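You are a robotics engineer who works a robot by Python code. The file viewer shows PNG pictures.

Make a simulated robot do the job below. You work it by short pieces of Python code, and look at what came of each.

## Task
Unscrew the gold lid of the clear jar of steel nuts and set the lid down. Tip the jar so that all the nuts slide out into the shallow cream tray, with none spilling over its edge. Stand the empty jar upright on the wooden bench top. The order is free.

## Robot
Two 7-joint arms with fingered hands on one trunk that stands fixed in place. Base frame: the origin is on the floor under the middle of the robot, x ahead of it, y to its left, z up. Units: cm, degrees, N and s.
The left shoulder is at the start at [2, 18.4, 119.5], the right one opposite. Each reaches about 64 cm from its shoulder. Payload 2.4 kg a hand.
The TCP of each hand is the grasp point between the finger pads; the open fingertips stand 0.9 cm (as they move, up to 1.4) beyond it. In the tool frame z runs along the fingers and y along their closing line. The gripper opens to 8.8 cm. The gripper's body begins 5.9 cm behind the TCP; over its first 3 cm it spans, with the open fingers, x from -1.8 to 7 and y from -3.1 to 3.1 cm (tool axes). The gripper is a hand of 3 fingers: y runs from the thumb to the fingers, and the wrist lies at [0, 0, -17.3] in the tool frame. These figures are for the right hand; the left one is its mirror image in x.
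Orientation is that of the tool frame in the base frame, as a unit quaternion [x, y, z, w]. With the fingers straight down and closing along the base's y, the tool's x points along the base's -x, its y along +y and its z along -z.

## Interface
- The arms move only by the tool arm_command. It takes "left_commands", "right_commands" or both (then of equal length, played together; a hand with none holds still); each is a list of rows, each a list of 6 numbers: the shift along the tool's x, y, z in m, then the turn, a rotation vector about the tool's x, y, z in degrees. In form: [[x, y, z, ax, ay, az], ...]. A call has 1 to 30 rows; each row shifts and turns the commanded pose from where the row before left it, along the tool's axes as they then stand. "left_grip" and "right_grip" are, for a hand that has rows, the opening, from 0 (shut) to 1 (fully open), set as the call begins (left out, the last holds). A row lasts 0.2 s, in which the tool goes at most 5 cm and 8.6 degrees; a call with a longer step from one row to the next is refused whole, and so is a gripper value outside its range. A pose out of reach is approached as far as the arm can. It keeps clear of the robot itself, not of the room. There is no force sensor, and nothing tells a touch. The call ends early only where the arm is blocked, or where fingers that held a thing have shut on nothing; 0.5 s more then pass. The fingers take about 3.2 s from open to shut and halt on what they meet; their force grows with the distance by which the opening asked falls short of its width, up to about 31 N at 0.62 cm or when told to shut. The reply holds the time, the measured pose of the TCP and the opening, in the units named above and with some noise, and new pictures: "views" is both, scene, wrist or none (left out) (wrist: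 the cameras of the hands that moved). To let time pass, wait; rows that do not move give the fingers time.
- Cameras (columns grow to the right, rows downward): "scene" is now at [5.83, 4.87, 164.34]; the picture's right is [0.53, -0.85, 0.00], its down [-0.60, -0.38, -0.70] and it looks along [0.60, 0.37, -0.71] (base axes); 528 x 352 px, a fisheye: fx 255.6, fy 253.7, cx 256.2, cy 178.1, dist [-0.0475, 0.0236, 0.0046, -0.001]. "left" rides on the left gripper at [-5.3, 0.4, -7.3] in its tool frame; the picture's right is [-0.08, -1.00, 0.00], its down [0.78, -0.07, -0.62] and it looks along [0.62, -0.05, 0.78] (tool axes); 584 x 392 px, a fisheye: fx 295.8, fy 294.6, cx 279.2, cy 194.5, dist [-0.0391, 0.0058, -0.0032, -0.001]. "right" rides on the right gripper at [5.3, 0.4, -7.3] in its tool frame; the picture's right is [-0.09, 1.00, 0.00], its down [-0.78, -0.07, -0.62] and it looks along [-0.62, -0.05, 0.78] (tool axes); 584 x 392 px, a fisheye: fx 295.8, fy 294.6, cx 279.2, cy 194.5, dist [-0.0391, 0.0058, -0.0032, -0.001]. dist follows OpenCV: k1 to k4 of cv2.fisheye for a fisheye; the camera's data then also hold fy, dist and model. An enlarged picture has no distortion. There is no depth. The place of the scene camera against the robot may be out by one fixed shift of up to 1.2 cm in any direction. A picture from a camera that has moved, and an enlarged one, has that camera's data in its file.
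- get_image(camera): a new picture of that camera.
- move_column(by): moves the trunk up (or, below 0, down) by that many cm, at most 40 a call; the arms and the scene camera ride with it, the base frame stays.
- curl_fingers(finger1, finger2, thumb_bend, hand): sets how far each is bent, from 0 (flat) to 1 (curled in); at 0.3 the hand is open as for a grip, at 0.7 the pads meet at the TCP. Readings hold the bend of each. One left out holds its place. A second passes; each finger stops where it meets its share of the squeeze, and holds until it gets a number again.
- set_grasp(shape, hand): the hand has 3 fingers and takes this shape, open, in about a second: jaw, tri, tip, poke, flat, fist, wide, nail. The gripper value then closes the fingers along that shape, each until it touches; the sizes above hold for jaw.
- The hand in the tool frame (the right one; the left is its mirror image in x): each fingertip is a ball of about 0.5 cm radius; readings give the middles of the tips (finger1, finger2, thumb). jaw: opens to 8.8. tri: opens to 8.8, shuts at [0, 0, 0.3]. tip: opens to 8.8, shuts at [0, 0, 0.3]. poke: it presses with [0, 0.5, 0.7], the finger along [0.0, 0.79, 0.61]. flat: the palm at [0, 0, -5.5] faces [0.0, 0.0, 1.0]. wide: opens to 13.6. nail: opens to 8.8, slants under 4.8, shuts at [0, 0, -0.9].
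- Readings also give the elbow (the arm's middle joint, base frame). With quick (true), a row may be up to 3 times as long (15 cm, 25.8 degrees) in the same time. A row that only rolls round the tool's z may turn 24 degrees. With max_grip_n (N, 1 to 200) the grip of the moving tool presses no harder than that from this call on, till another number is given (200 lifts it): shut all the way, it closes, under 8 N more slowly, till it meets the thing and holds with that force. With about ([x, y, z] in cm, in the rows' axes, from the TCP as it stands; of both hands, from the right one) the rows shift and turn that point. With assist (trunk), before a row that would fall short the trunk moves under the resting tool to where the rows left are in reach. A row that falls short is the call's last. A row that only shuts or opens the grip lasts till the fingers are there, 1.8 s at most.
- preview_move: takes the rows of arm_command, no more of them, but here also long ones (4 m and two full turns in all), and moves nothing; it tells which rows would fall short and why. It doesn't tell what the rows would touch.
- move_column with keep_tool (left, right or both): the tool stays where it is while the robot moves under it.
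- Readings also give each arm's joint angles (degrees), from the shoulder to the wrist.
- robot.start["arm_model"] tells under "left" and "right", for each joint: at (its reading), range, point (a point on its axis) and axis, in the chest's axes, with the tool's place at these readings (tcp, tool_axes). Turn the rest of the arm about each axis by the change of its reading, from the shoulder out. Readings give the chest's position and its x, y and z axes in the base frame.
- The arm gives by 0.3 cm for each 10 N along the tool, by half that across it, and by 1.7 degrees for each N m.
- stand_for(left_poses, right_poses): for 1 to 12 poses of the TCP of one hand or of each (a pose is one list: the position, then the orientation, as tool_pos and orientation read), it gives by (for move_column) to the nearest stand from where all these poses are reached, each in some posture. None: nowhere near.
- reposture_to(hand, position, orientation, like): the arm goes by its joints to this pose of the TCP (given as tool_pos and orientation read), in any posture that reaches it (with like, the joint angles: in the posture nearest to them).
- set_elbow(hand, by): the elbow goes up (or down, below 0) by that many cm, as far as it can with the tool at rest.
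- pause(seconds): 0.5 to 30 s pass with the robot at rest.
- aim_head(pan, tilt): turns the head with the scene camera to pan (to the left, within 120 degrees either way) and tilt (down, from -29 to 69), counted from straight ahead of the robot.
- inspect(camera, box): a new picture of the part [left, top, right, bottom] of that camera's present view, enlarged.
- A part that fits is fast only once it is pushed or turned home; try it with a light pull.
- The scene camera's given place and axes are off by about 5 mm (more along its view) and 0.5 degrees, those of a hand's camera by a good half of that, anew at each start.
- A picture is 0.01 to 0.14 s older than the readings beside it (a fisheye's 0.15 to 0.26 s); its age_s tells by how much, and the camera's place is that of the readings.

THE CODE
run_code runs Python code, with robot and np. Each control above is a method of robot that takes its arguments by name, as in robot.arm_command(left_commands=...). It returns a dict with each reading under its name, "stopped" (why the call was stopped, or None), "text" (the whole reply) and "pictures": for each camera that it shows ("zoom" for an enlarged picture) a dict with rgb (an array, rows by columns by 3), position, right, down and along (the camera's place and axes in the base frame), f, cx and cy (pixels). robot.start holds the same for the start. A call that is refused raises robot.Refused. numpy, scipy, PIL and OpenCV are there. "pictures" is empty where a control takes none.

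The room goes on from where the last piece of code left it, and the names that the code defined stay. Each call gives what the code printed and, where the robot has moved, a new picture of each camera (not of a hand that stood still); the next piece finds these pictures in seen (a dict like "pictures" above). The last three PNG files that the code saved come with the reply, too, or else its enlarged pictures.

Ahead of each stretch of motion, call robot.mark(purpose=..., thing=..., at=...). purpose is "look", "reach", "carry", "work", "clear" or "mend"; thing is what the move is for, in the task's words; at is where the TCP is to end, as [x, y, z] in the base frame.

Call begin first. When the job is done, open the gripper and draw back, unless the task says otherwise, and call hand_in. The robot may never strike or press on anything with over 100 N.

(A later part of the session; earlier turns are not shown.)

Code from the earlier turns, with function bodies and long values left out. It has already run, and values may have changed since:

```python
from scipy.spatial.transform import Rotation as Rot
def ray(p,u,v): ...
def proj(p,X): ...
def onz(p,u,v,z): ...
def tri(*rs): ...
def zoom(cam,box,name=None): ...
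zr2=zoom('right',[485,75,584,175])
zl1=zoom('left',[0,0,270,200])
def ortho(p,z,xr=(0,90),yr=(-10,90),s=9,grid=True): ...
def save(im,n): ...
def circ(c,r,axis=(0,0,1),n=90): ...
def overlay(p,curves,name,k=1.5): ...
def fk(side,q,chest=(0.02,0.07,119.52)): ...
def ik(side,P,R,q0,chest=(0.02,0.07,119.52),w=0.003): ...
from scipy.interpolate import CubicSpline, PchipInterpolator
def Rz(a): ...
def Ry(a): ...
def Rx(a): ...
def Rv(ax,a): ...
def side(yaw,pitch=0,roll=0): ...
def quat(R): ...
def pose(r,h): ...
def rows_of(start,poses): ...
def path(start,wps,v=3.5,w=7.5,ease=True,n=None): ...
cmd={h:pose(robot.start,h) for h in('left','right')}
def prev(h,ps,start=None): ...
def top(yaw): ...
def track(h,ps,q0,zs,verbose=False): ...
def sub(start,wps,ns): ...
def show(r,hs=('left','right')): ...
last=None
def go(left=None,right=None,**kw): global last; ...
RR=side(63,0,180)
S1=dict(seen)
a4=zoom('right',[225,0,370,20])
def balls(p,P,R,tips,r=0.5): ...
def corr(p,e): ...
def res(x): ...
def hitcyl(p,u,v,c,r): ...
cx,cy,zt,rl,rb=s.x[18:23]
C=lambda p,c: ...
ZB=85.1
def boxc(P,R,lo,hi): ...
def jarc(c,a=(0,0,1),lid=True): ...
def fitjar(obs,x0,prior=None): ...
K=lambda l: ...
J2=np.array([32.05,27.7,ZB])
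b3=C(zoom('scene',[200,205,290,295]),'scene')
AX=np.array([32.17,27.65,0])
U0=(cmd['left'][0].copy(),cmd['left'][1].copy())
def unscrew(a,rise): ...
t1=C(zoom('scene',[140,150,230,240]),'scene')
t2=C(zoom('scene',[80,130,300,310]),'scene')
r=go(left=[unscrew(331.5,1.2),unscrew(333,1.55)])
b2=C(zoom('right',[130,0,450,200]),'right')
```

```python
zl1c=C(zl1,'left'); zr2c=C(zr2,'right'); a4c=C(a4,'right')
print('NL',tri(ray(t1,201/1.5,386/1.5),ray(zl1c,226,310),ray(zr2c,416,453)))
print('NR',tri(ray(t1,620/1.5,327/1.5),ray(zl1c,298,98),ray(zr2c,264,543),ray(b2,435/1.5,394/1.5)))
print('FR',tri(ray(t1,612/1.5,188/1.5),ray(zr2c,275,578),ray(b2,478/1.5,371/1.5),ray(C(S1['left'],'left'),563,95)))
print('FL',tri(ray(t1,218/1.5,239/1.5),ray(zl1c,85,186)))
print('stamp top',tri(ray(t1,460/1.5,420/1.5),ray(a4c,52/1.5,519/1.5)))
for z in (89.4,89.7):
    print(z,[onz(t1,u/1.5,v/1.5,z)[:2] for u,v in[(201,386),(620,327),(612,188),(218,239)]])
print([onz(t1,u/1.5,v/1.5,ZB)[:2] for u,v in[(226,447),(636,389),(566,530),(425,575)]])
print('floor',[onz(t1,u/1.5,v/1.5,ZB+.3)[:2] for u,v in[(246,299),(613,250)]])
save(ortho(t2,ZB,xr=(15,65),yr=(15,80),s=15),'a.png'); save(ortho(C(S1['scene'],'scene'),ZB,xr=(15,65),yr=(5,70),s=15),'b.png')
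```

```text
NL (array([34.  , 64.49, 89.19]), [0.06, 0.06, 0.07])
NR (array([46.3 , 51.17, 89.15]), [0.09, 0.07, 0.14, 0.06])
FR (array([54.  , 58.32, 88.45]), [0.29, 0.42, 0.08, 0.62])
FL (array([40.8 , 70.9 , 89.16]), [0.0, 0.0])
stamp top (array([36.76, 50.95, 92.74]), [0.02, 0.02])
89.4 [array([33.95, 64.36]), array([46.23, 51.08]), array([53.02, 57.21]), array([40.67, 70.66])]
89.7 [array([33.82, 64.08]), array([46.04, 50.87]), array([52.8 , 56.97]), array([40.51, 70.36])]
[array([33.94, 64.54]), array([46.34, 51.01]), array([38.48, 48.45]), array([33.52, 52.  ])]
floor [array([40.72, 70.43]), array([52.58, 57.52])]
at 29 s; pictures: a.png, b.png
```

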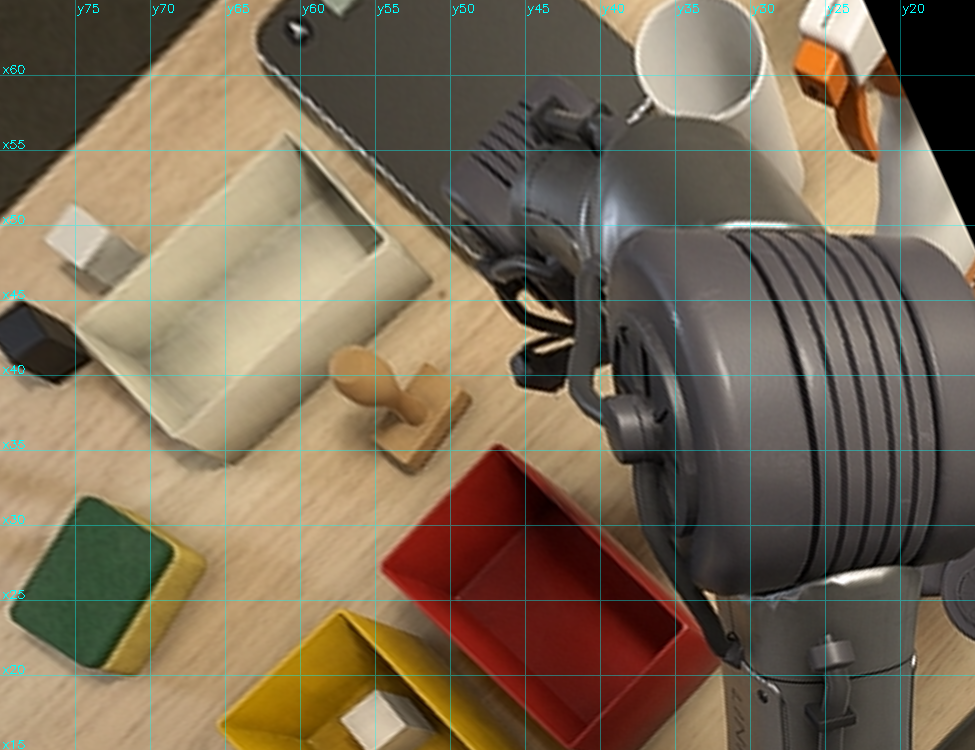

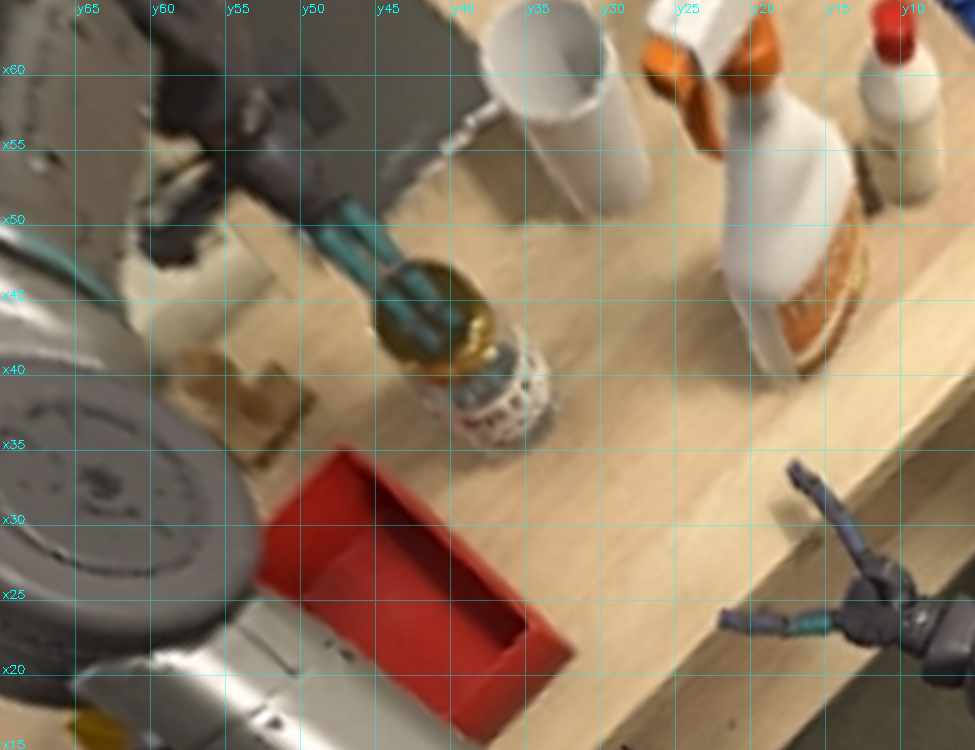

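```python
LP=np.array([43.5,35.5,0])
def lidpose(xy,a,z):
    P,R=unscrew(a,0); P=P-AX+np.r_[xy[:2],0]; P[2]=z; return P,R
d=LP-AX
psl=path(cmd['left'],[lidpose(AX+0.02*d,333,99.0),lidpose(AX+0.4*d,322,100),lidpose(AX+0.8*d,308,97.8),lidpose(AX+0.98*d,297,92),lidpose(LP,295,88),],v=2.0,w=6)
psl+=[lidpose(LP,295,87.2),lidpose(LP,295,86.7),lidpose(LP,295,86.3)]
P0=cmd['right'][0]
psr=[cmd['right']]*5+path(cmd['right'],[(P0-7*RR[:,2]+[0,0,0.3],RR),(P0-14*RR[:,2]+[0,0,2],RR),(np.array([24,2,96.]),side(50,10,180))],n=len(psl)-5)
robot.mark(purpose='carry',thing='gold lid',at=psl[-1][0].tolist())
r=go(psl,psr,right_grip=1.0)
b3=C(zoom('scene',[200,190,300,290]),'scene'); overlay(b3,jarc(J2,lid=False)+[circ(LP+[0,0,ZB],rl)],'a.png')
b2=C(zoom('right',[150,0,300,80]),'right'); overlay(b2,jarc(J2,lid=False)+[circ(LP+[0,0,ZB],rl)],'b.png')
```

```text
Traceback (most recent call last):
  File "code31", line 11, in <module>
    r=go(psl,psr,right_grip=1.0)
  File "code16", line 14, in go
    if any('short' in k for k in pv) and not kw.pop('force',False): raise RuntimeError(pv['text'])
                                                                    ^^^^^^^^^^^^^^^^^^^^^^^^^^^^^^
RuntimeError: right hand would fall short: row 15, 16 (row 15: joint 4 at its end (1 is at the shoulder); short by 2.1 cm and 2.0 degrees; the last pose is in reach with the trunk moved by 5.0 cm; with assist the robot looks for a place from which the rows are in reach)
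left fingertips at the last pose, as now bent (base frame): [[40.5, 37.0, 86.1], [40.2, 35.4, 86.0], [46.3, 34.0, 86.3]]
right fingertips at the last pose, as now bent (base frame): [[27.3, -0.2, 96.8], [27.1, -0.4, 95.3], [21.4, 4.3, 96.1]]
at 29 s; pictures: scene
```

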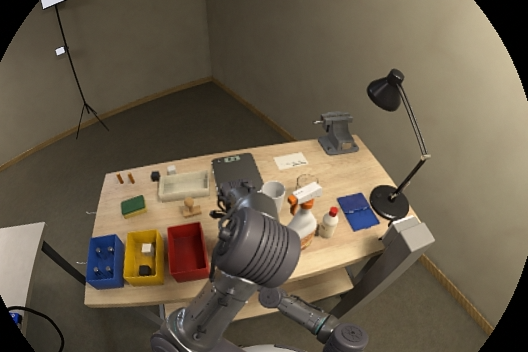

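```python
psr=[cmd['right']]*5+path(cmd['right'],[(P0-7*RR[:,2]+[0,0,0.3],RR),(P0-12*RR[:,2]+[0,0,0.6],RR),(np.array([26.5,2,91.]),RR)],n=len(psl)-5)
r=go(psl,psr,right_grip=1.0)
b3=C(zoom('scene',[200,190,300,290]),'scene'); overlay(b3,jarc(J2,lid=False)+[circ(LP+[0,0,ZB],rl)],'a.png')
b2=C(zoom('right',[150,0,300,80]),'right'); overlay(b2,jarc(J2,lid=False)+[circ(LP+[0,0,ZB],rl)],'b.png')
```

```text
t 32.4 stopped None chest [-0.04, 0.12, 109.02]
left [43.18 34.99 86.46] err [-0.16 -0.17  0.16] [ 0.1   0.   -0.21] w 4.92 q [104.9, 11.2, -28.7, 49.5, 28.8, -57.5, 126.3] el [25.0, 24.31, 112.67] tips [[-0.76, 3.26, 0.27], [0.8, 3.02, 0.35], [-0.01, -3.25, 0.2]]
right [26.51  1.77 91.06] err [ 0.01 -0.23  0.06] [-0.18 -0.11 -0.03] w 8.67 q [53.0, 48.7, 78.6, 128.3, -70.2, 27.7, 28.5] el [15.96, -34.76, 97.87] tips [[0.86, 4.93, 0.39], [-0.8, 4.89, 0.26], [0.04, -4.97, 0.2]]
4.70 times; it has an f, cx and cy of its own 1200.4 296.9 -56.4 (528, 528, 3)
2.97 times; it has an f, cx and cy of its own 877.1 509.4 858.2 (584, 584, 3)
at 32 s; pictures: scene, right, left, a.png, b.png
```

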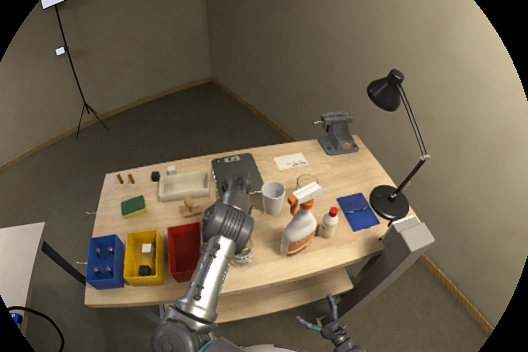

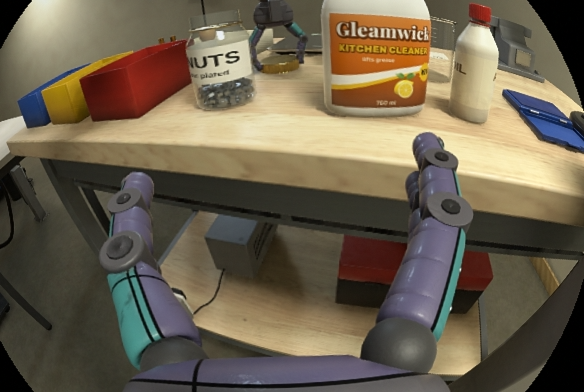

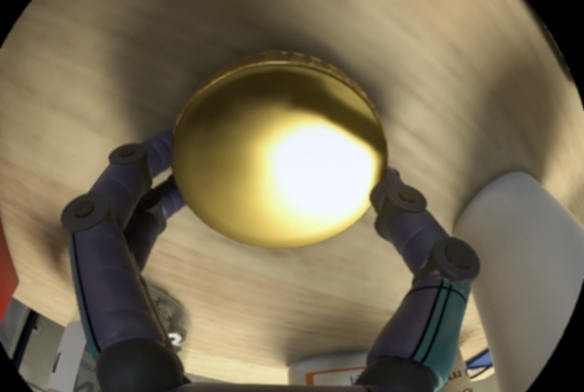

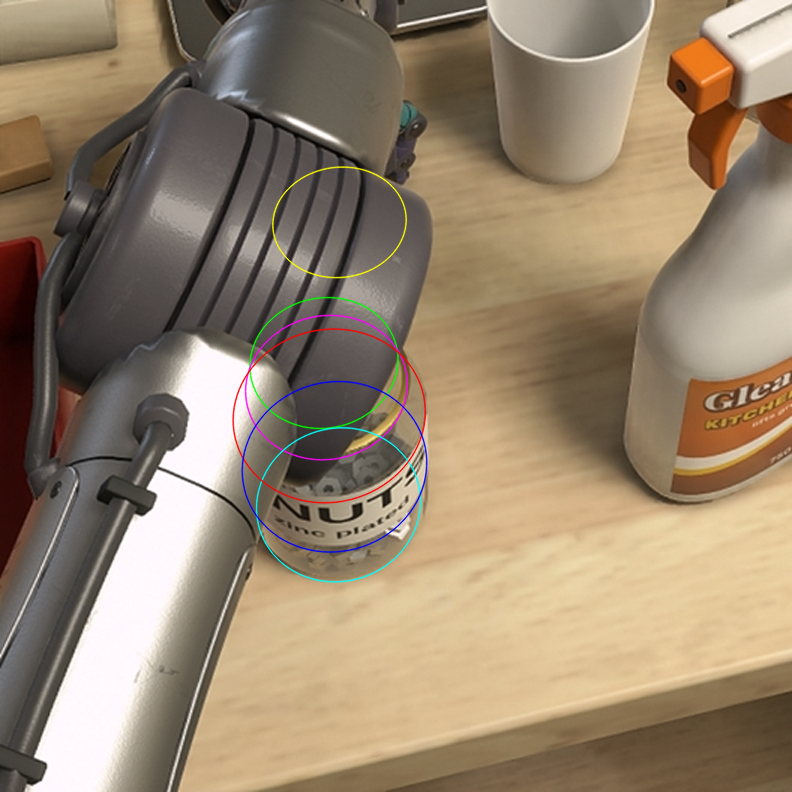

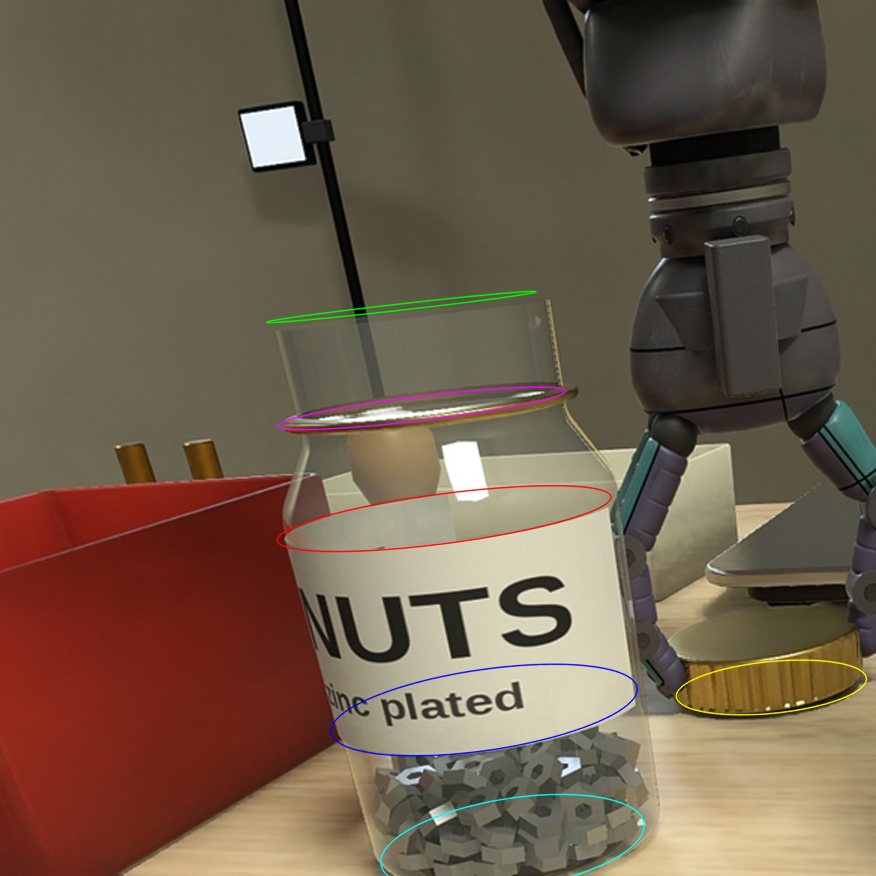

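```python
J2=np.array([32.17,27.6,ZB])
def handsph(open_=True):
    s=[]
    ch=[(2.2,-5.7),(3.2,-3.8),(4.1,-2.3),(4.7,-0.8),(4.95,0.3)] if open_ else [(2.2,-5.7),(3.4,-4.0),(4.5,-2.6),(4.3,-0.8),(3.9,0.3)]
    for i,(y,z) in enumerate(ch):
        rr=0.55 if i==4 else 0.75
        s+=[(.8,y,z,rr),(-.8,y,z,rr),(0,-y,z,rr)]
    s+=[(0,1.3,-7.3,1.9),(0,-1.3,-7.3,1.9),(0,0,-10,2),(0,0,-13,3.3),(0,0,-17.3,4.7),(3,0,-7.2,1.1),(3,0,-10,1.1),(-6,.4,-7.8,1.7),(-3.5,0,-9,1.3),(-5,0,-9.8,0.7)]
    return np.array(s)
def dcyl(X,c,r,z1):
    a=np.linalg.norm(X[:,:2]-np.array(c[:2]),axis=1)-r; b=X[:,2]-z1
    return np.hypot(np.maximum(a,0),np.maximum(b,0))+np.minimum(np.maximum(a,b),0)
def dwall(X,p,q,z1):
    p=np.array(p);q=np.array(q);t=np.clip((X[:,:2]-p)@(q-p)/((q-p)@(q-p)),0,1)
    return np.hypot(np.linalg.norm(X[:,:2]-p-np.outer(t,q-p),axis=1),np.maximum(X[:,2]-z1,0))
def dpoly(X,c,z1): return np.min([dwall(X,c[i],c[(i+1)%len(c)],z1) for i in range(len(c))],axis=0)
TR=[(34.0,64.5),(46.3,51.2),(53.1,57.4),(40.8,70.85)]
OB={'jar':lambda X:np.minimum(dcyl(X,J2,3.64,93),dcyl(X,J2,3.0,96)),'lid':lambda X:dcyl(X,LP,3.1,86.7),
 'bench':lambda X:np.hypot(np.maximum((45.7-X[:,0]-X[:,1])/1.414,0),np.maximum(X[:,2]-ZB,0)),
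 'red':lambda X:dpoly(X,[(32.4,42.7),(25,49.9),(14.3,38.3),(21.5,31.2)],92),'yel':lambda X:dpoly(X,[(21.5,53),(13.7,60.5),(3,48.5),(10.5,41.3)],92),
 'stamp':lambda X:dcyl(X,(36.76,50.95),1.6,92.8),'spray':lambda X:np.minimum(dcyl(X,(43.7,15.3),5,112),dcyl(X,(40.5,19),2,112)),'cup':lambda X:dcyl(X,(53.3,29.7),3.7,96),'tray':lambda X:dpoly(X,TR,89.2)}
def clear(ps,S,skip=()):
    out={}
    for n,f in OB.items():
        if n in skip: continue
        v=np.array([f(P+S[:,:3]@R.T)-S[:,3] for P,R in ps]); i,j=np.unravel_index(v.argmin(),v.shape)
        if v.min()<4: out[n]=(round(float(v.min()),1),int(i),int(j))
    return out
def wr(W,R): return (np.array(W,float)+17.3*R[:,2],R)
for up in (8,11,14):
  for yaw in (25,40):
    R=side(yaw); G=J2+[0,0,5.4]+0.4*R[:,2]; f=R[:,2]; W=G-17.3*f
    st=(cmd['left'][0]+[0,0,up],cmd['left'][1])
    wps=[wr(W+12*f+[0,3,20],side(yaw+15,40)),wr(W+3*f+[0,0,9],side(yaw+4,4)),wr(W-4*f+[0,0,4],side(yaw,-2)),(G-4*f+[0,0,1],R)]
    ps=path(st,wps); ps2=ps+path(ps[-1],[(G,R)],v=2)
    print(up,yaw,len(ps),prev('left',[(p-[0,0,up],r_) for p,r_ in ps2])[:130],clear(path(st,wps,n=60),handsph()))
```

```text
8 25 17 ok: every row is in reach
left fingertips at the last pose, as now bent (base frame): [[31.4, 30.7, 83.4], [31.5, 30.5, 81.8], [34 {'jar': (-0.4, 45, 20), 'bench': (2.3, 59, 20), 'red': (3.5, 59, 9), 'cup': (2.4, 0, 14)}
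8 40 16 ok: every row is in reach
left fingertips at the last pose, as now bent (base frame): [[30.6, 30.4, 83.4], [30.7, 30.3, 81.8], [34 {'jar': (-0.4, 44, 20), 'bench': (2.4, 59, 20), 'cup': (2.5, 0, 14)}
11 25 17 ok: every row is in reach
left fingertips at the last pose, as now bent (base frame): [[31.4, 30.7, 80.4], [31.5, 30.6, 78.8], [34 {'jar': (-0.4, 45, 20), 'bench': (2.3, 59, 20), 'red': (3.5, 59, 9), 'cup': (2.6, 0, 14)}
11 40 16 ok: every row is in reach
left fingertips at the last pose, as now bent (base frame): [[30.6, 30.4, 80.4], [30.7, 30.3, 78.8], [34 {'jar': (-0.4, 44, 20), 'bench': (2.4, 59, 20), 'cup': (2.7, 0, 14)}
14 25 17 ok: every row is in reach
left fingertips at the last pose, as now bent (base frame): [[31.4, 30.7, 77.4], [31.5, 30.5, 75.8], [34 {'jar': (-0.4, 44, 20), 'bench': (2.3, 59, 20), 'red': (3.5, 59, 9)}
14 40 16 ok: every row is in reach
left fingertips at the last pose, as now bent (base frame): [[30.6, 30.4, 77.4], [30.7, 30.2, 75.8], [34 {'jar': (-0.4, 44, 20), 'bench': (2.4, 59, 20)}
at 32 s; pictures: scene
```

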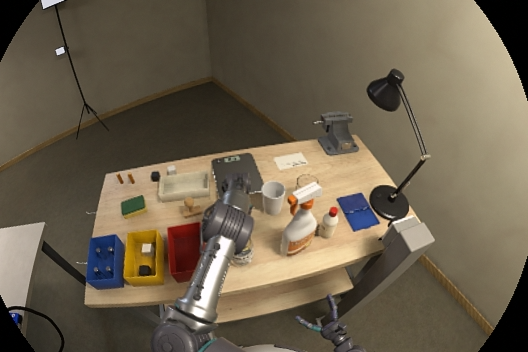

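```python
def swing(st,yaw):
    R=side(yaw); G=J2+[0,0,5.4]+0.4*R[:,2]; f=R[:,2]; W=G-17.3*f
    return [wr(W+11*f+[0,3,21],side(yaw+15,35)),wr(W+0.5*f+[0,0,9.5],side(yaw+4,-2)),wr(W-4.5*f+[0,0,4.5],side(yaw,-4)),(G-4.5*f+[0,0,1],R)],(G,R)
for up in (8,11,14):
  for yaw in (25,40):
    st=(cmd['left'][0]+[0,0,up],cmd['left'][1]); wps,g=swing(st,yaw)
    ps=sub(st,wps+[g,(np.array([40,42,97.]),side(42))],[3,3,2,1,2,3]); ps=[(p-[0,0,up],r_) for p,r_ in ps]
    ps+=sub(ps[-1],[(np.array([40,42,97.+8]),side(42)),(np.array([37,58,103.+8]),side(55,0,10)),(np.array([38,65,95.+8]),side(57,15,90)),(np.array([38,65,97.+8]),side(57,15,140))],[3,3,4,3])
    print(up,yaw,prev('left',ps)[:180],clear(path(st,wps,n=60),handsph()))
```

```text
8 25 ok: every row is in reach
left fingertips at the last pose, as now bent (base frame): [[40.7, 63.9, 106.4], [39.9, 64.8, 107.5], [35.6, 66.0, 103.0]] {'jar': (2.1, 59, 14), 'bench': (2.4, 59, 20), 'red': (3.3, 58, 9), 'cup': (2.4, 0, 14)}
8 40 ok: every row is in reach
left fingertips at the last pose, as now bent (base frame): [[40.7, 63.9, 106.4], [39.9, 64.8, 107.4], [35.6, 66.0, 103.0]] {'jar': (2.0, 43, 20), 'bench': (2.5, 59, 20), 'cup': (2.5, 0, 14)}
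11 25 ok: every row is in reach
left fingertips at the last pose, as now bent (base frame): [[40.7, 63.9, 106.4], [39.9, 64.8, 107.5], [35.6, 66.0, 103.1]] {'jar': (2.1, 59, 14), 'bench': (2.4, 59, 20), 'red': (3.3, 58, 9), 'cup': (2.6, 0, 14)}
11 40 ok: every row is in reach
left fingertips at the last pose, as now bent (base frame): [[40.7, 63.9, 106.4], [39.9, 64.8, 107.4], [35.6, 66.0, 103.0]] {'jar': (2.0, 43, 20), 'bench': (2.5, 59, 20), 'cup': (2.7, 0, 14)}
14 25 ok: every row is in reach
left fingertips at the last pose, as now bent (base frame): [[40.7, 63.9, 106.4], [39.9, 64.8, 107.5], [35.6, 66.0, 103.0]] {'jar': (2.1, 59, 14), 'bench': (2.4, 59, 20), 'red': (3.3, 58, 9)}
14 40 ok: every row is in reach
left fingertips at the last pose, as now bent (base frame): [[40.7, 63.9, 106.4], [39.9, 64.8, 107.4], [35.6, 66.0, 103.0]] {'jar': (2.0, 43, 20), 'bench': (2.5, 59, 20)}
at 32 s; pictures: scene
```

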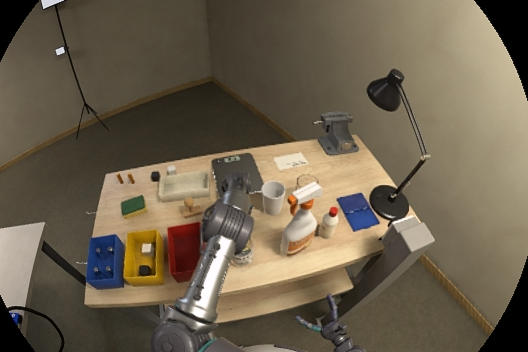

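```python
def column(by,**kw):
    global last
    z0=last['chest position'][2]; r=robot.move_column(by=by,**kw); dz=r['chest position'][2]-z0; kt=kw.get('keep_tool')
    for h in cmd:
        if kt not in(h,'both'): cmd[h]=(cmd[h][0]+[0,0,dz],cmd[h][1])
    last=r; show(r); return r
robot.mark(purpose='clear',thing='gold lid',at=(cmd['left'][0]+[0,0,11]).tolist())
r=go(left=[cmd['left']],left_grip=0.88)
r=column(11)
wps,g=swing(cmd['left'],30)
robot.mark(purpose='reach',thing='jar of nuts',at=g[0].tolist())
r=go(left=path(cmd['left'],wps,v=3,w=7),left_grip=1.0)
b3=C(zoom('scene',[200,190,300,290]),'scene'); overlay(b3,jarc(J2,lid=False),'a.png',1)
b4=C(zoom('left',[150,0,420,240]),'left'); overlay(b4,jarc(J2,lid=False),'b.png')
```

```text
t 33.9 stopped None chest [-0.03, 0.12, 109.02]
left [43.18 34.99 86.46] err [-0.16 -0.17  0.16] [ 0.1   0.   -0.21] w 7.6 q [105.0, 11.2, -28.7, 49.5, 28.8, -57.5, 126.3] el [25.0, 24.31, 112.67] tips [[-0.78, 4.43, 0.24], [0.8, 4.43, 0.41], [-0.06, -4.5, 0.12]]
t 35.9 stopped None chest [-0.04, 0.17, 120.02]
left [43.22 34.99 97.31] err [-0.12 -0.17  0.01] [ 0.1   0.   -0.21] w 7.61 q [104.9, 11.1, -29.1, 49.5, 29.3, -57.7, 126.1] el [24.9, 24.16, 123.95] tips [[-0.78, 4.43, 0.24], [0.8, 4.43, 0.41], [-0.06, -4.5, 0.12]]
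right [ 26.5    1.8  102.14] err [ 0.   -0.2   0.14] [-0.23 -0.32  0.1 ] w 8.67 q [52.8, 48.5, 78.9, 128.4, -69.6, 27.6, 27.9] el [15.58, -34.66, 108.91] tips [[0.86, 4.93, 0.39], [-0.8, 4.89, 0.26], [0.04, -4.97, 0.2]]
t 40.1 stopped None chest [0.05, 0.07, 120.01]
left [28.3  25.34 91.68] err [-0.32 -0.21  0.18] [ 0.08 -0.09 -0.28] w 8.7 q [73.5, -16.2, -8.7, 110.5, 52.6, 111.1, 121.0] el [23.41, 11.81, 110.68] tips [[-0.8, 5.0, 0.3], [0.82, 4.89, 0.45], [-0.01, -4.99, 0.21]]
4.70 times; it has an f, cx and cy of its own 1200.4 296.9 -56.4 (528, 528, 3)
1.61 times; it has an f, cx and cy of its own 475.7 276.2 464.5 (584, 584, 3)
at 40 s; pictures: scene, right, left, a.png, b.png
```

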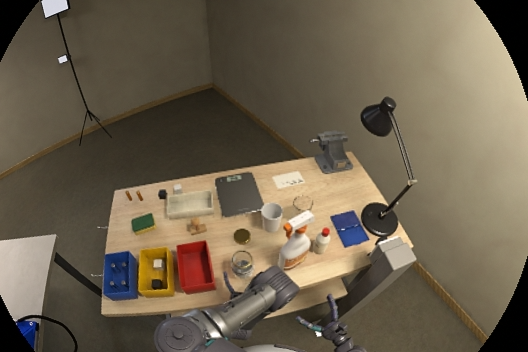

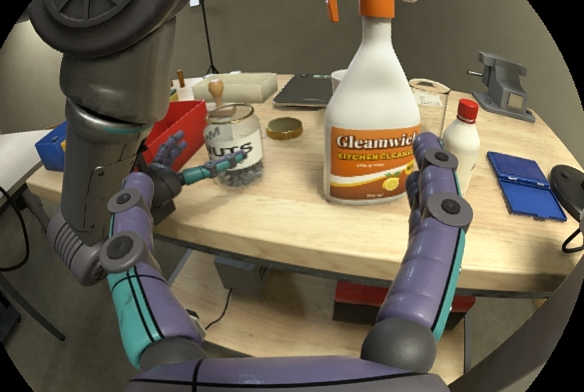

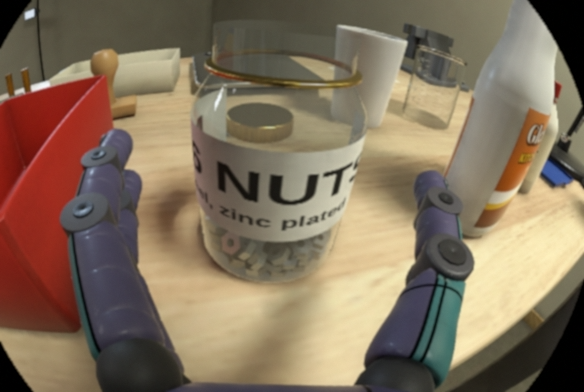

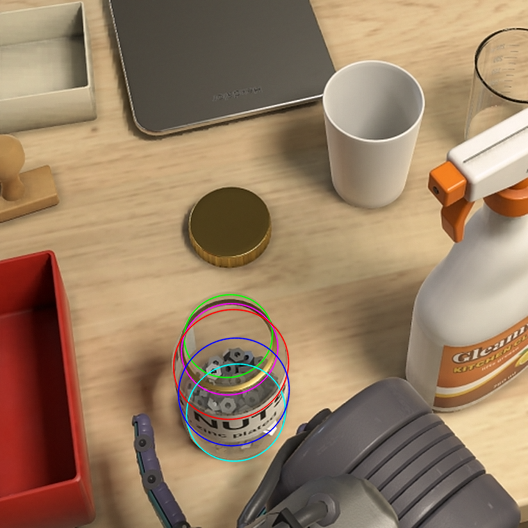

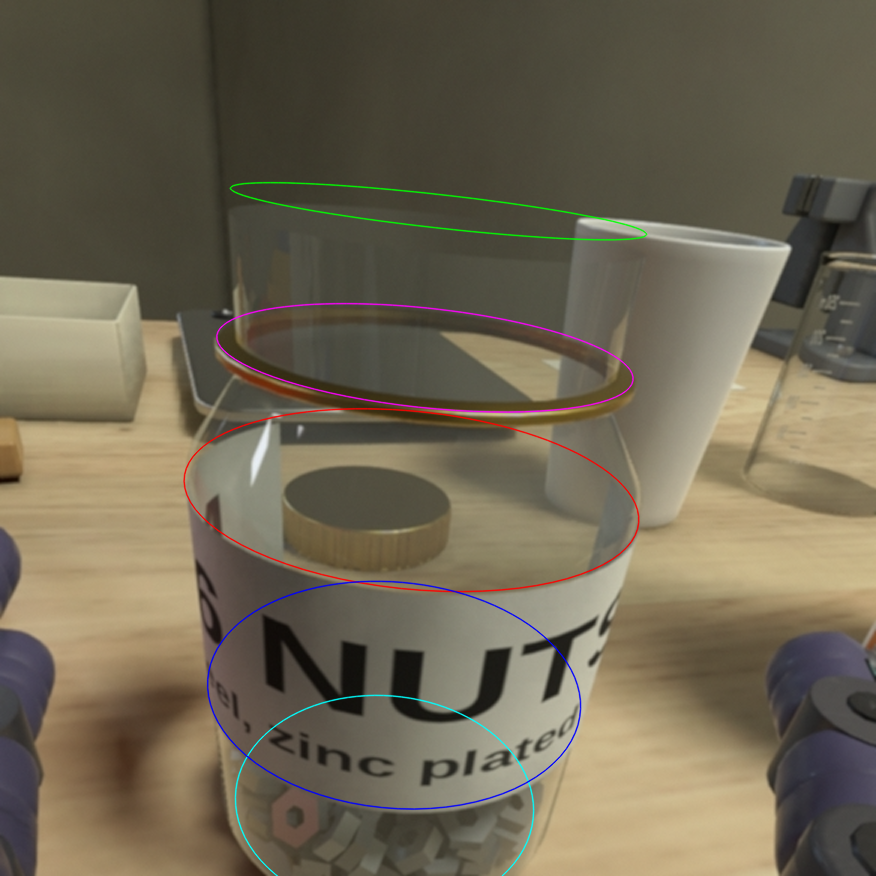

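```python
R=side(30); G=J2+[0,0,5.0]+0.55*R[:,2]
robot.mark(purpose='reach',thing='jar of nuts',at=G.tolist())
r=go(left=path(cmd['left'],[(G-2*R[:,2]+[0,0,0.2],R),(G,R)],v=1.5))
r=go(left=[cmd['left']],left_grip=0.0)
b4=C(zoom('left',[120,0,440,280]),'left'); overlay(b4,jarc(J2,lid=False),'b.png')
```

```text
t 41.7 stopped None chest [0.05, 0.07, 120.01]
left [32.39 27.78 90.35] err [-0.26 -0.09  0.25] [-0.16 -0.07 -0.35] w 8.7 q [73.3, -12.7, -13.5, 100.1, 46.5, 102.0, 115.9] el [23.8, 13.7, 110.9] tips [[-0.8, 5.0, 0.3], [0.82, 4.89, 0.45], [-0.01, -4.99, 0.21]]
t 43.8 stopped None chest [0.06, 0.07, 120.01]
left [32.41 27.75 90.35] err [-0.24 -0.12  0.25] [ 0.   -0.07 -0.36] w 6.13 q [73.4, -12.7, -13.5, 100.1, 46.5, 102.0, 115.8] el [23.8, 13.7, 110.9] tips [[-0.81, 3.65, 0.42], [0.81, 3.7, 0.41], [0.01, -3.71, 0.23]]
1.29 times; it has an f, cx and cy of its own 382.0 289.9 405.4 (584, 584, 3)
at 44 s; pictures: scene, right, left, b.png
```

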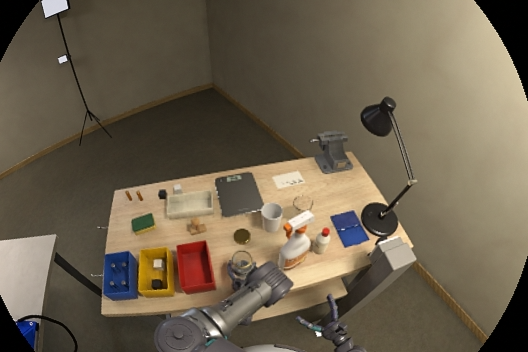

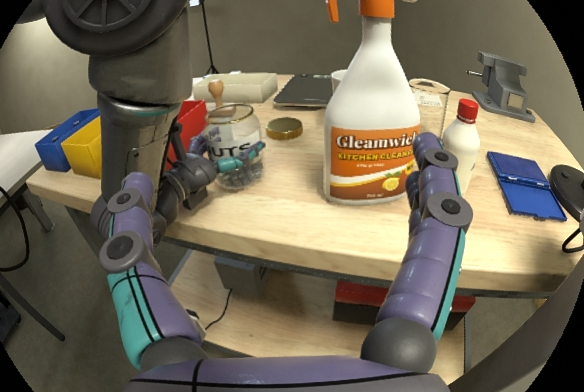

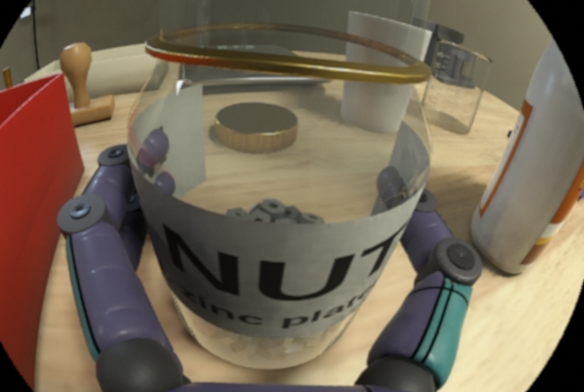

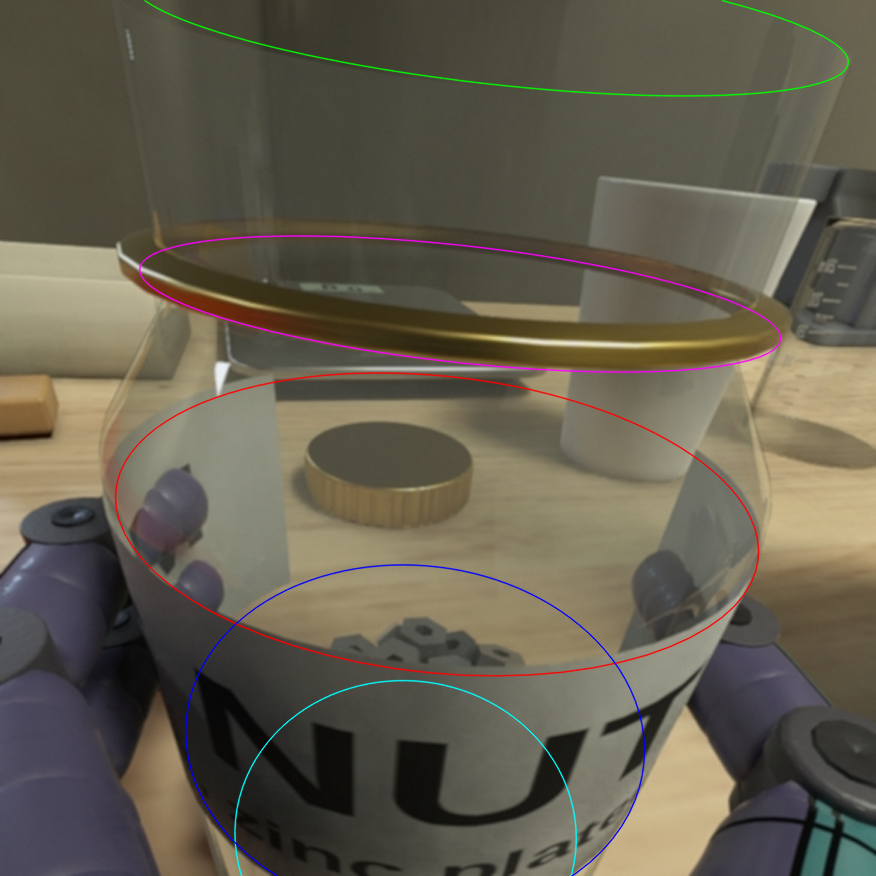

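```python
T=np.array([43.55,61.0,0]); tu=np.array([-0.677,0.736,0]); tv=np.array([0.736,0.677,0])
jb=np.array([5.15,0,-0.45]); ja=np.array([-1.,0,0])   # jar base and axis in the tool frame
def jarsph():
    s=[]
    for h,rr in[(0,3.4),(.5,3.64),(2,3.64),(3.5,3.64),(5,3.64),(6.5,3.64),(7.8,3.64),(9.2,3.05),(10.8,2.8)]:
        s+=[np.r_[p,0] for p in circ(jb+ja*h,rr,ja+[0,0,1e-3],n=25)]
    return np.array(s)
def pour(th,u,z,v=0,beta=8,phi=15):
    R=Rz(42.6+beta)@Ry(90)@Rz(th)@Rx(phi)@Rot.align_vectors([[-1,0,0]],[ja])[0].as_matrix()
    m=Rz(beta)@(-tu); t=np.radians(th); low=np.cos(t)*m-np.sin(t)*np.array([0,0,1])
    lip=T+u*tu+v*tv+[0,0,z]
    return lip-2.7*low-R@(jb+10.8*ja),R
SA=np.vstack([handsph(False),jarsph()])
for beta,phi in[(8,12),(8,20),(14,18)]:
  print(beta,phi)
  for th in (30,45,60,75,90,100,110,120,130,140,150,160):
    u=1+2.5*np.clip((th-100)/50,0,1)
    for z in np.arange(88.6,105,0.2):
        p=pour(th,u,z,0,beta,phi); c=clear([p],SA,skip=('jar',))
        if min(x[0] for x in c.values())>=1.0: break
    W=p[0]-17.3*p[1][:,2]
    print(th,round(z,1),p[0],W,round(np.linalg.norm(W-[2,18.5,100]),1),c)
```

```text
8 12
30 98.6 [39.22 65.3  95.01] [26.08 54.2  96.81] 43.2 {'bench': (3.8, 0, 38), 'red': (1.8, 0, 19), 'yel': (2.0, 0, 19), 'tray': (1.0, 0, 33)}
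45 98.0 [38.64 65.78 95.85] [25.93 54.32 98.39] 43.1 {'red': (3.1, 0, 19), 'yel': (3.2, 0, 19), 'tray': (1.1, 0, 39)}
60 96.2 [38.36 66.01 95.63] [26.23 54.07 98.75] 43.1 {'red': (3.3, 0, 19), 'yel': (3.6, 0, 19), 'tray': (1.1, 0, 63)}
75 93.4 [38.41 65.97 94.46] [26.95 53.48 97.93] 43.0 {'red': (2.5, 0, 19), 'yel': (3.4, 0, 19), 'tray': (1.0, 0, 88)}
90 92.0 [38.79 65.66 94.61] [28.05 52.59 98.2 ] 42.9 {'red': (2.7, 0, 19), 'stamp': (3.7, 0, 22), 'tray': (1.0, 0, 8)}
100 91.0 [39.2  65.32 94.55] [28.94 51.85 98.09] 42.9 {'red': (2.7, 0, 19), 'stamp': (2.8, 0, 22), 'tray': (1.0, 0, 8)}
110 90.0 [39.4  65.25 94.38] [29.61 51.39 97.76] 43.0 {'red': (2.5, 0, 19), 'stamp': (1.9, 0, 24), 'tray': (1.0, 0, 8)}
120 89.0 [39.7  65.09 94.08] [30.35 50.87 97.2 ] 43.1 {'bench': (3.8, 0, 238), 'red': (2.1, 0, 19), 'stamp': (1.3, 0, 24), 'tray': (1.0, 0, 8)}
130 88.6 [40.09 64.86 94.23] [31.13 50.32 96.98] 43.2 {'bench': (3.4, 0, 238), 'red': (2.1, 0, 19), 'stamp': (1.1, 0, 19), 'tray': (1.5, 0, 8)}
140 89.2 [40.54 64.59 95.2 ] [31.92 49.76 97.52] 43.3 {'red': (2.6, 0, 19), 'stamp': (1.1, 0, 19), 'tray': (1.6, 0, 22)}
150 89.8 [41.02 64.28 96.  ] [32.69 49.22 97.79] 43.5 {'red': (2.9, 0, 19), 'stamp': (1.0, 0, 19), 'tray': (1.5, 0, 22)}
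160 90.6 [41.86 63.59 96.8 ] [33.73 48.37 98.03] 43.6 {'red': (3.1, 0, 19), 'stamp': (1.0, 0, 19), 'tray': (1.5, 0, 22)}
8 20
30 98.6 [39.25 65.26 94.98] [24.98 55.95 97.94] 44.0 {'bench': (3.8, 0, 38), 'red': (3.8, 0, 19), 'yel': (2.8, 0, 19), 'tray': (1.0, 0, 34)}
45 98.0 [38.66 65.74 95.81] [25.11 55.83 99.99] 43.9 {'tray': (1.1, 0, 40)}
60 96.2 [38.38 65.98 95.58] [ 25.77  55.29 100.7 ] 43.8 {'tray': (1.1, 0, 63)}
75 93.4 [38.41 65.94 94.4 ] [ 26.91  54.35 100.11] 43.7 {'tray': (1.0, 0, 88)}
90 91.8 [38.78 65.65 94.35] [ 28.46  53.09 100.26] 43.5 {'tray': (1.1, 0, 8)}
100 90.8 [39.18 65.31 94.29] [ 29.66  52.1  100.12] 43.5 {'stamp': (3.5, 0, 22), 'tray': (1.1, 0, 8)}
110 89.8 [39.37 65.25 94.12] [30.62 51.4  99.69] 43.6 {'stamp': (2.8, 0, 22), 'tray': (1.1, 0, 8)}
120 88.8 [39.67 65.1  93.83] [31.63 50.66 98.95] 43.7 {'bench': (3.6, 0, 238), 'red': (4.0, 0, 19), 'stamp': (1.8, 0, 24), 'tray': (1.0, 0, 8)}
130 88.6 [40.05 64.88 94.18] [32.67 49.9  98.71] 43.9 {'bench': (3.4, 0, 238), 'red': (3.9, 0, 19), 'stamp': (1.5, 0, 24), 'tray': (1.7, 0, 8)}
140 88.6 [40.49 64.6  94.56] [33.67 49.16 98.37] 44.1 {'bench': (3.4, 0, 238), 'red': (3.7, 0, 19), 'stamp': (1.2, 0, 19), 'tray': (1.4, 0, 22)}
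150 89.2 [40.97 64.3  95.37] [34.61 48.48 98.32] 44.3 {'red': (3.8, 0, 19), 'stamp': (1.1, 0, 19), 'tray': (1.1, 0, 22)}
160 90.0 [41.8  63.61 96.18] [35.78 47.52 98.2 ] 44.6 {'red': (3.8, 0, 19), 'stamp': (1.1, 0, 19), 'tray': (1.0, 0, 22)}
14 18
30 99.0 [38.9  64.87 95.39] [25.98 53.68 98.06] 42.6 {'red': (2.5, 0, 19), 'yel': (2.9, 0, 19), 'tray': (1.0, 0, 34)}
45 98.0 [38.26 65.29 95.82] [26.05 53.63 99.6 ] 42.6 {'red': (3.8, 0, 19), 'tray': (1.1, 0, 40)}
60 96.2 [37.95 65.49 95.59] [ 26.67  53.23 100.22] 42.6 {'tray': (1.0, 0, 63)}
75 93.4 [38.   65.46 94.41] [27.79 52.49 99.58] 42.7 {'red': (3.8, 0, 19), 'tray': (1.0, 0, 88)}
90 92.0 [38.39 65.2  94.56] [29.33 51.47 99.91] 42.8 {'tray': (1.1, 0, 8)}
100 91.0 [38.83 64.91 94.5 ] [30.55 50.66 99.77] 43.0 {'stamp': (3.4, 0, 18), 'tray': (1.1, 0, 8)}
110 90.0 [39.07 64.9  94.34] [31.54 50.16 99.36] 43.3 {'stamp': (2.6, 0, 24), 'tray': (1.1, 0, 8)}
120 89.0 [39.42 64.82 94.04] [32.59 49.61 98.67] 43.7 {'bench': (3.8, 0, 238), 'red': (3.7, 0, 19), 'stamp': (1.8, 0, 18), 'tray': (1.1, 0, 8)}
130 88.6 [39.85 64.67 94.19] [33.67 49.05 98.29] 44.0 {'bench': (3.4, 0, 238), 'red': (3.6, 0, 19), 'stamp': (1.2, 0, 19), 'tray': (1.6, 0, 8)}
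140 89.0 [40.36 64.48 94.97] [34.72 48.49 98.41] 44.4 {'bench': (3.8, 0, 238), 'red': (3.9, 0, 19), 'stamp': (1.1, 0, 19), 'tray': (1.4, 0, 22)}
150 89.4 [40.91 64.27 95.57] [35.72 47.98 98.25] 44.8 {'stamp': (1.0, 0, 19), 'tray': (1.0, 0, 22)}
160 90.4 [41.81 63.67 96.59] [36.95 47.17 98.41] 45.2 {'stamp': (1.3, 0, 19), 'tray': (1.1, 0, 22)}
at 44 s; pictures: none, as the robot has not moved
```

```python
P0=cmd['left'][0]
wps=[(P0+[0.6,0.5,2.5],side(30)),(np.array([37.5,36,98.]),side(36)),(np.array([39,47,101.5]),side(40)),(np.array([38.5,58,101.5]),side(40))]
print(clear(path(cmd['left'],wps,n=50)[3:],SA,skip=('jar',)))
robot.mark(purpose='carry',thing='jar of nuts',at=wps[-1][0].tolist())
r=go(left=path(cmd['left'],wps,v=2.6))
r=column(-15,keep_tool='left')
b4=C(zoom('left',[120,0,440,280]),'left'); P,R=pose(last,'left'); overlay(b4,jarc(P+R@jb,R@ja,lid=False),'b.png')
```

```text
{'bench': (2.3, 0, 43), 'red': (3.5, 16, 19), 'stamp': (3.5, 30, 48)}
t 47.1 stopped None chest [0.01, -0.01, 119.98]
left [ 38.3   58.   101.73] err [-0.2  -0.    0.23] [0.05 0.05 0.1 ] w 6.08 q [86.4, 26.4, -41.3, 69.1, 13.7, 62.8, 127.5] el [22.71, 30.51, 116.79] tips [[-0.81, 3.65, 0.42], [0.81, 3.7, 0.41], [0.01, -3.71, 0.23]]
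t 49.9 stopped None chest [0.06, -0.03, 105.1]
left [ 38.37  57.96 101.69] err [-0.13 -0.04  0.19] [ 0.08 -0.03  0.08] w 6.08 q [114.8, 17.6, -58.9, 88.2, -4.4, 57.6, 137.8] el [22.65, 27.69, 113.1] tips [[-0.81, 3.65, 0.42], [0.81, 3.7, 0.41], [0.01, -3.71, 0.23]]
right [26.53  1.67 87.15] err [ 0.03 -0.33  0.03] [-0.07 -0.36  0.03] w 8.67 q [53.0, 48.6, 78.6, 128.2, -70.3, 27.7, 28.7] el [15.94, -34.72, 94.05] tips [[0.86, 4.93, 0.39], [-0.8, 4.89, 0.26], [0.04, -4.97, 0.2]]
1.29 times; it has an f, cx and cy of its own 382.0 289.9 405.4 (584, 584, 3)
at 50 s; pictures: scene, right, left, b.png
```

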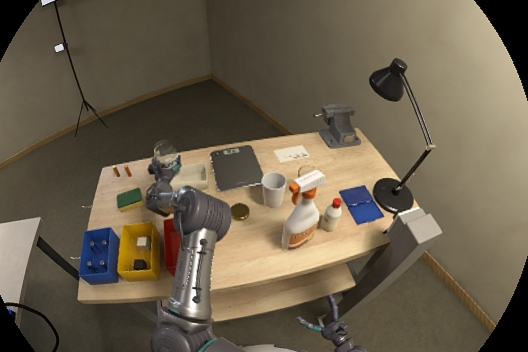

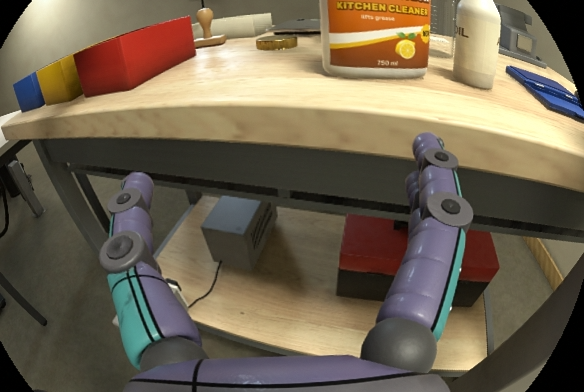

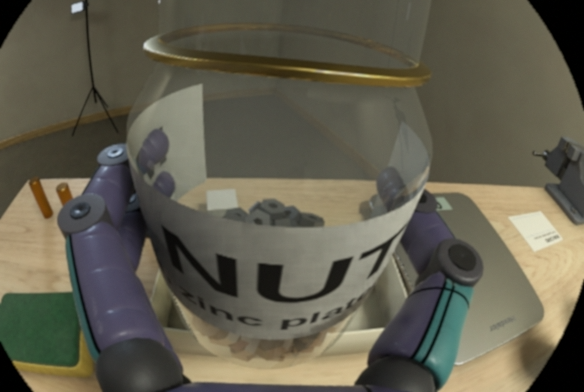

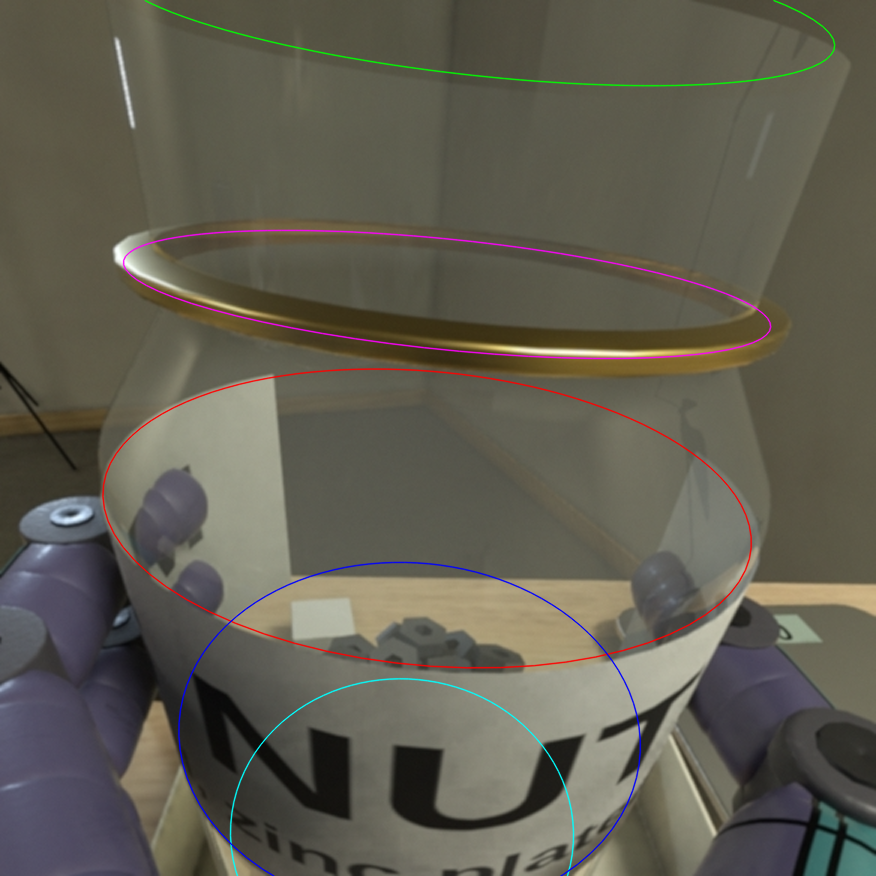

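```python
zl=PchipInterpolator([30,45,60,75,90,100,110,120,130,140,150,160],[102,99.5,96.8,93.8,91.8,90.7,89.8,89.1,88.9,89.0,89.5,90.2])
ul=PchipInterpolator([30,100,150,160],[2,2,4.3,4.3])
VO=0.1
PP=lambda th: pour(th,float(ul(th)),float(zl(th)),VO,8,20)
wps=[pour(25,1.0,103.8,-1.2,8,14),PP(45),PP(60),PP(72)]
ps=path(cmd['left'],wps,v=2,w=6)
print(clear(ps,SA,skip=('jar',)),clear([PP(t) for t in range(72,161,2)],SA,skip=('jar',)))
print(prev('left',ps+[PP(t) for t in range(80,161,8)])[:200])
robot.mark(purpose='work',thing='jar of nuts (tip it into the cream tray)',at=PP(150)[0].tolist())
r=go(left=ps)
trc=[np.array([list(p)+[89.2] for p in TR+TR[:1]])]
def dense(c,n=20): return np.vstack([np.linspace(c[i],c[i+1],n) for i in range(len(c)-1)])
trc=[dense(trc[0])]
P,R=pose(last,'left')
b3=C(zoom('scene',[130,140,220,230]),'scene'); overlay(b3,trc+jarc(P+R@jb,R@ja,lid=False),'a.png')
b4=C(robot.get_image(camera='left')['pictures']['left'],'left'); overlay(b4,trc,'b.png',1.8)
```

```text
{'tray': (1.8, 13, 88)} {'bench': (3.7, 29, 238), 'stamp': (1.1, 44, 19), 'tray': (1.0, 14, 8)}
ok: every row is in reach
left fingertips at the last pose, as now bent (base frame): [[44.9, 63.3, 96.9], [44.4, 63.7, 98.4], [37.9, 65.5, 95.3]]
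t 53.0 stopped None chest [0.09, 0.03, 104.97]
left [37.57 66.81 95.13] err [-0.21  0.03  0.13] [0.19 0.17 0.  ] w 6.08 q [88.6, 34.2, -78.2, 48.6, -26.0, 38.3, 119.0] el [20.11, 34.09, 103.86] tips [[-0.81, 3.65, 0.42], [0.81, 3.7, 0.41], [0.01, -3.71, 0.23]]
5.01 times; it has an f, cx and cy of its own 1280.8 710.5 223.5 (528, 528, 3)
at 54 s; pictures: scene, left, a.png, b.png
```

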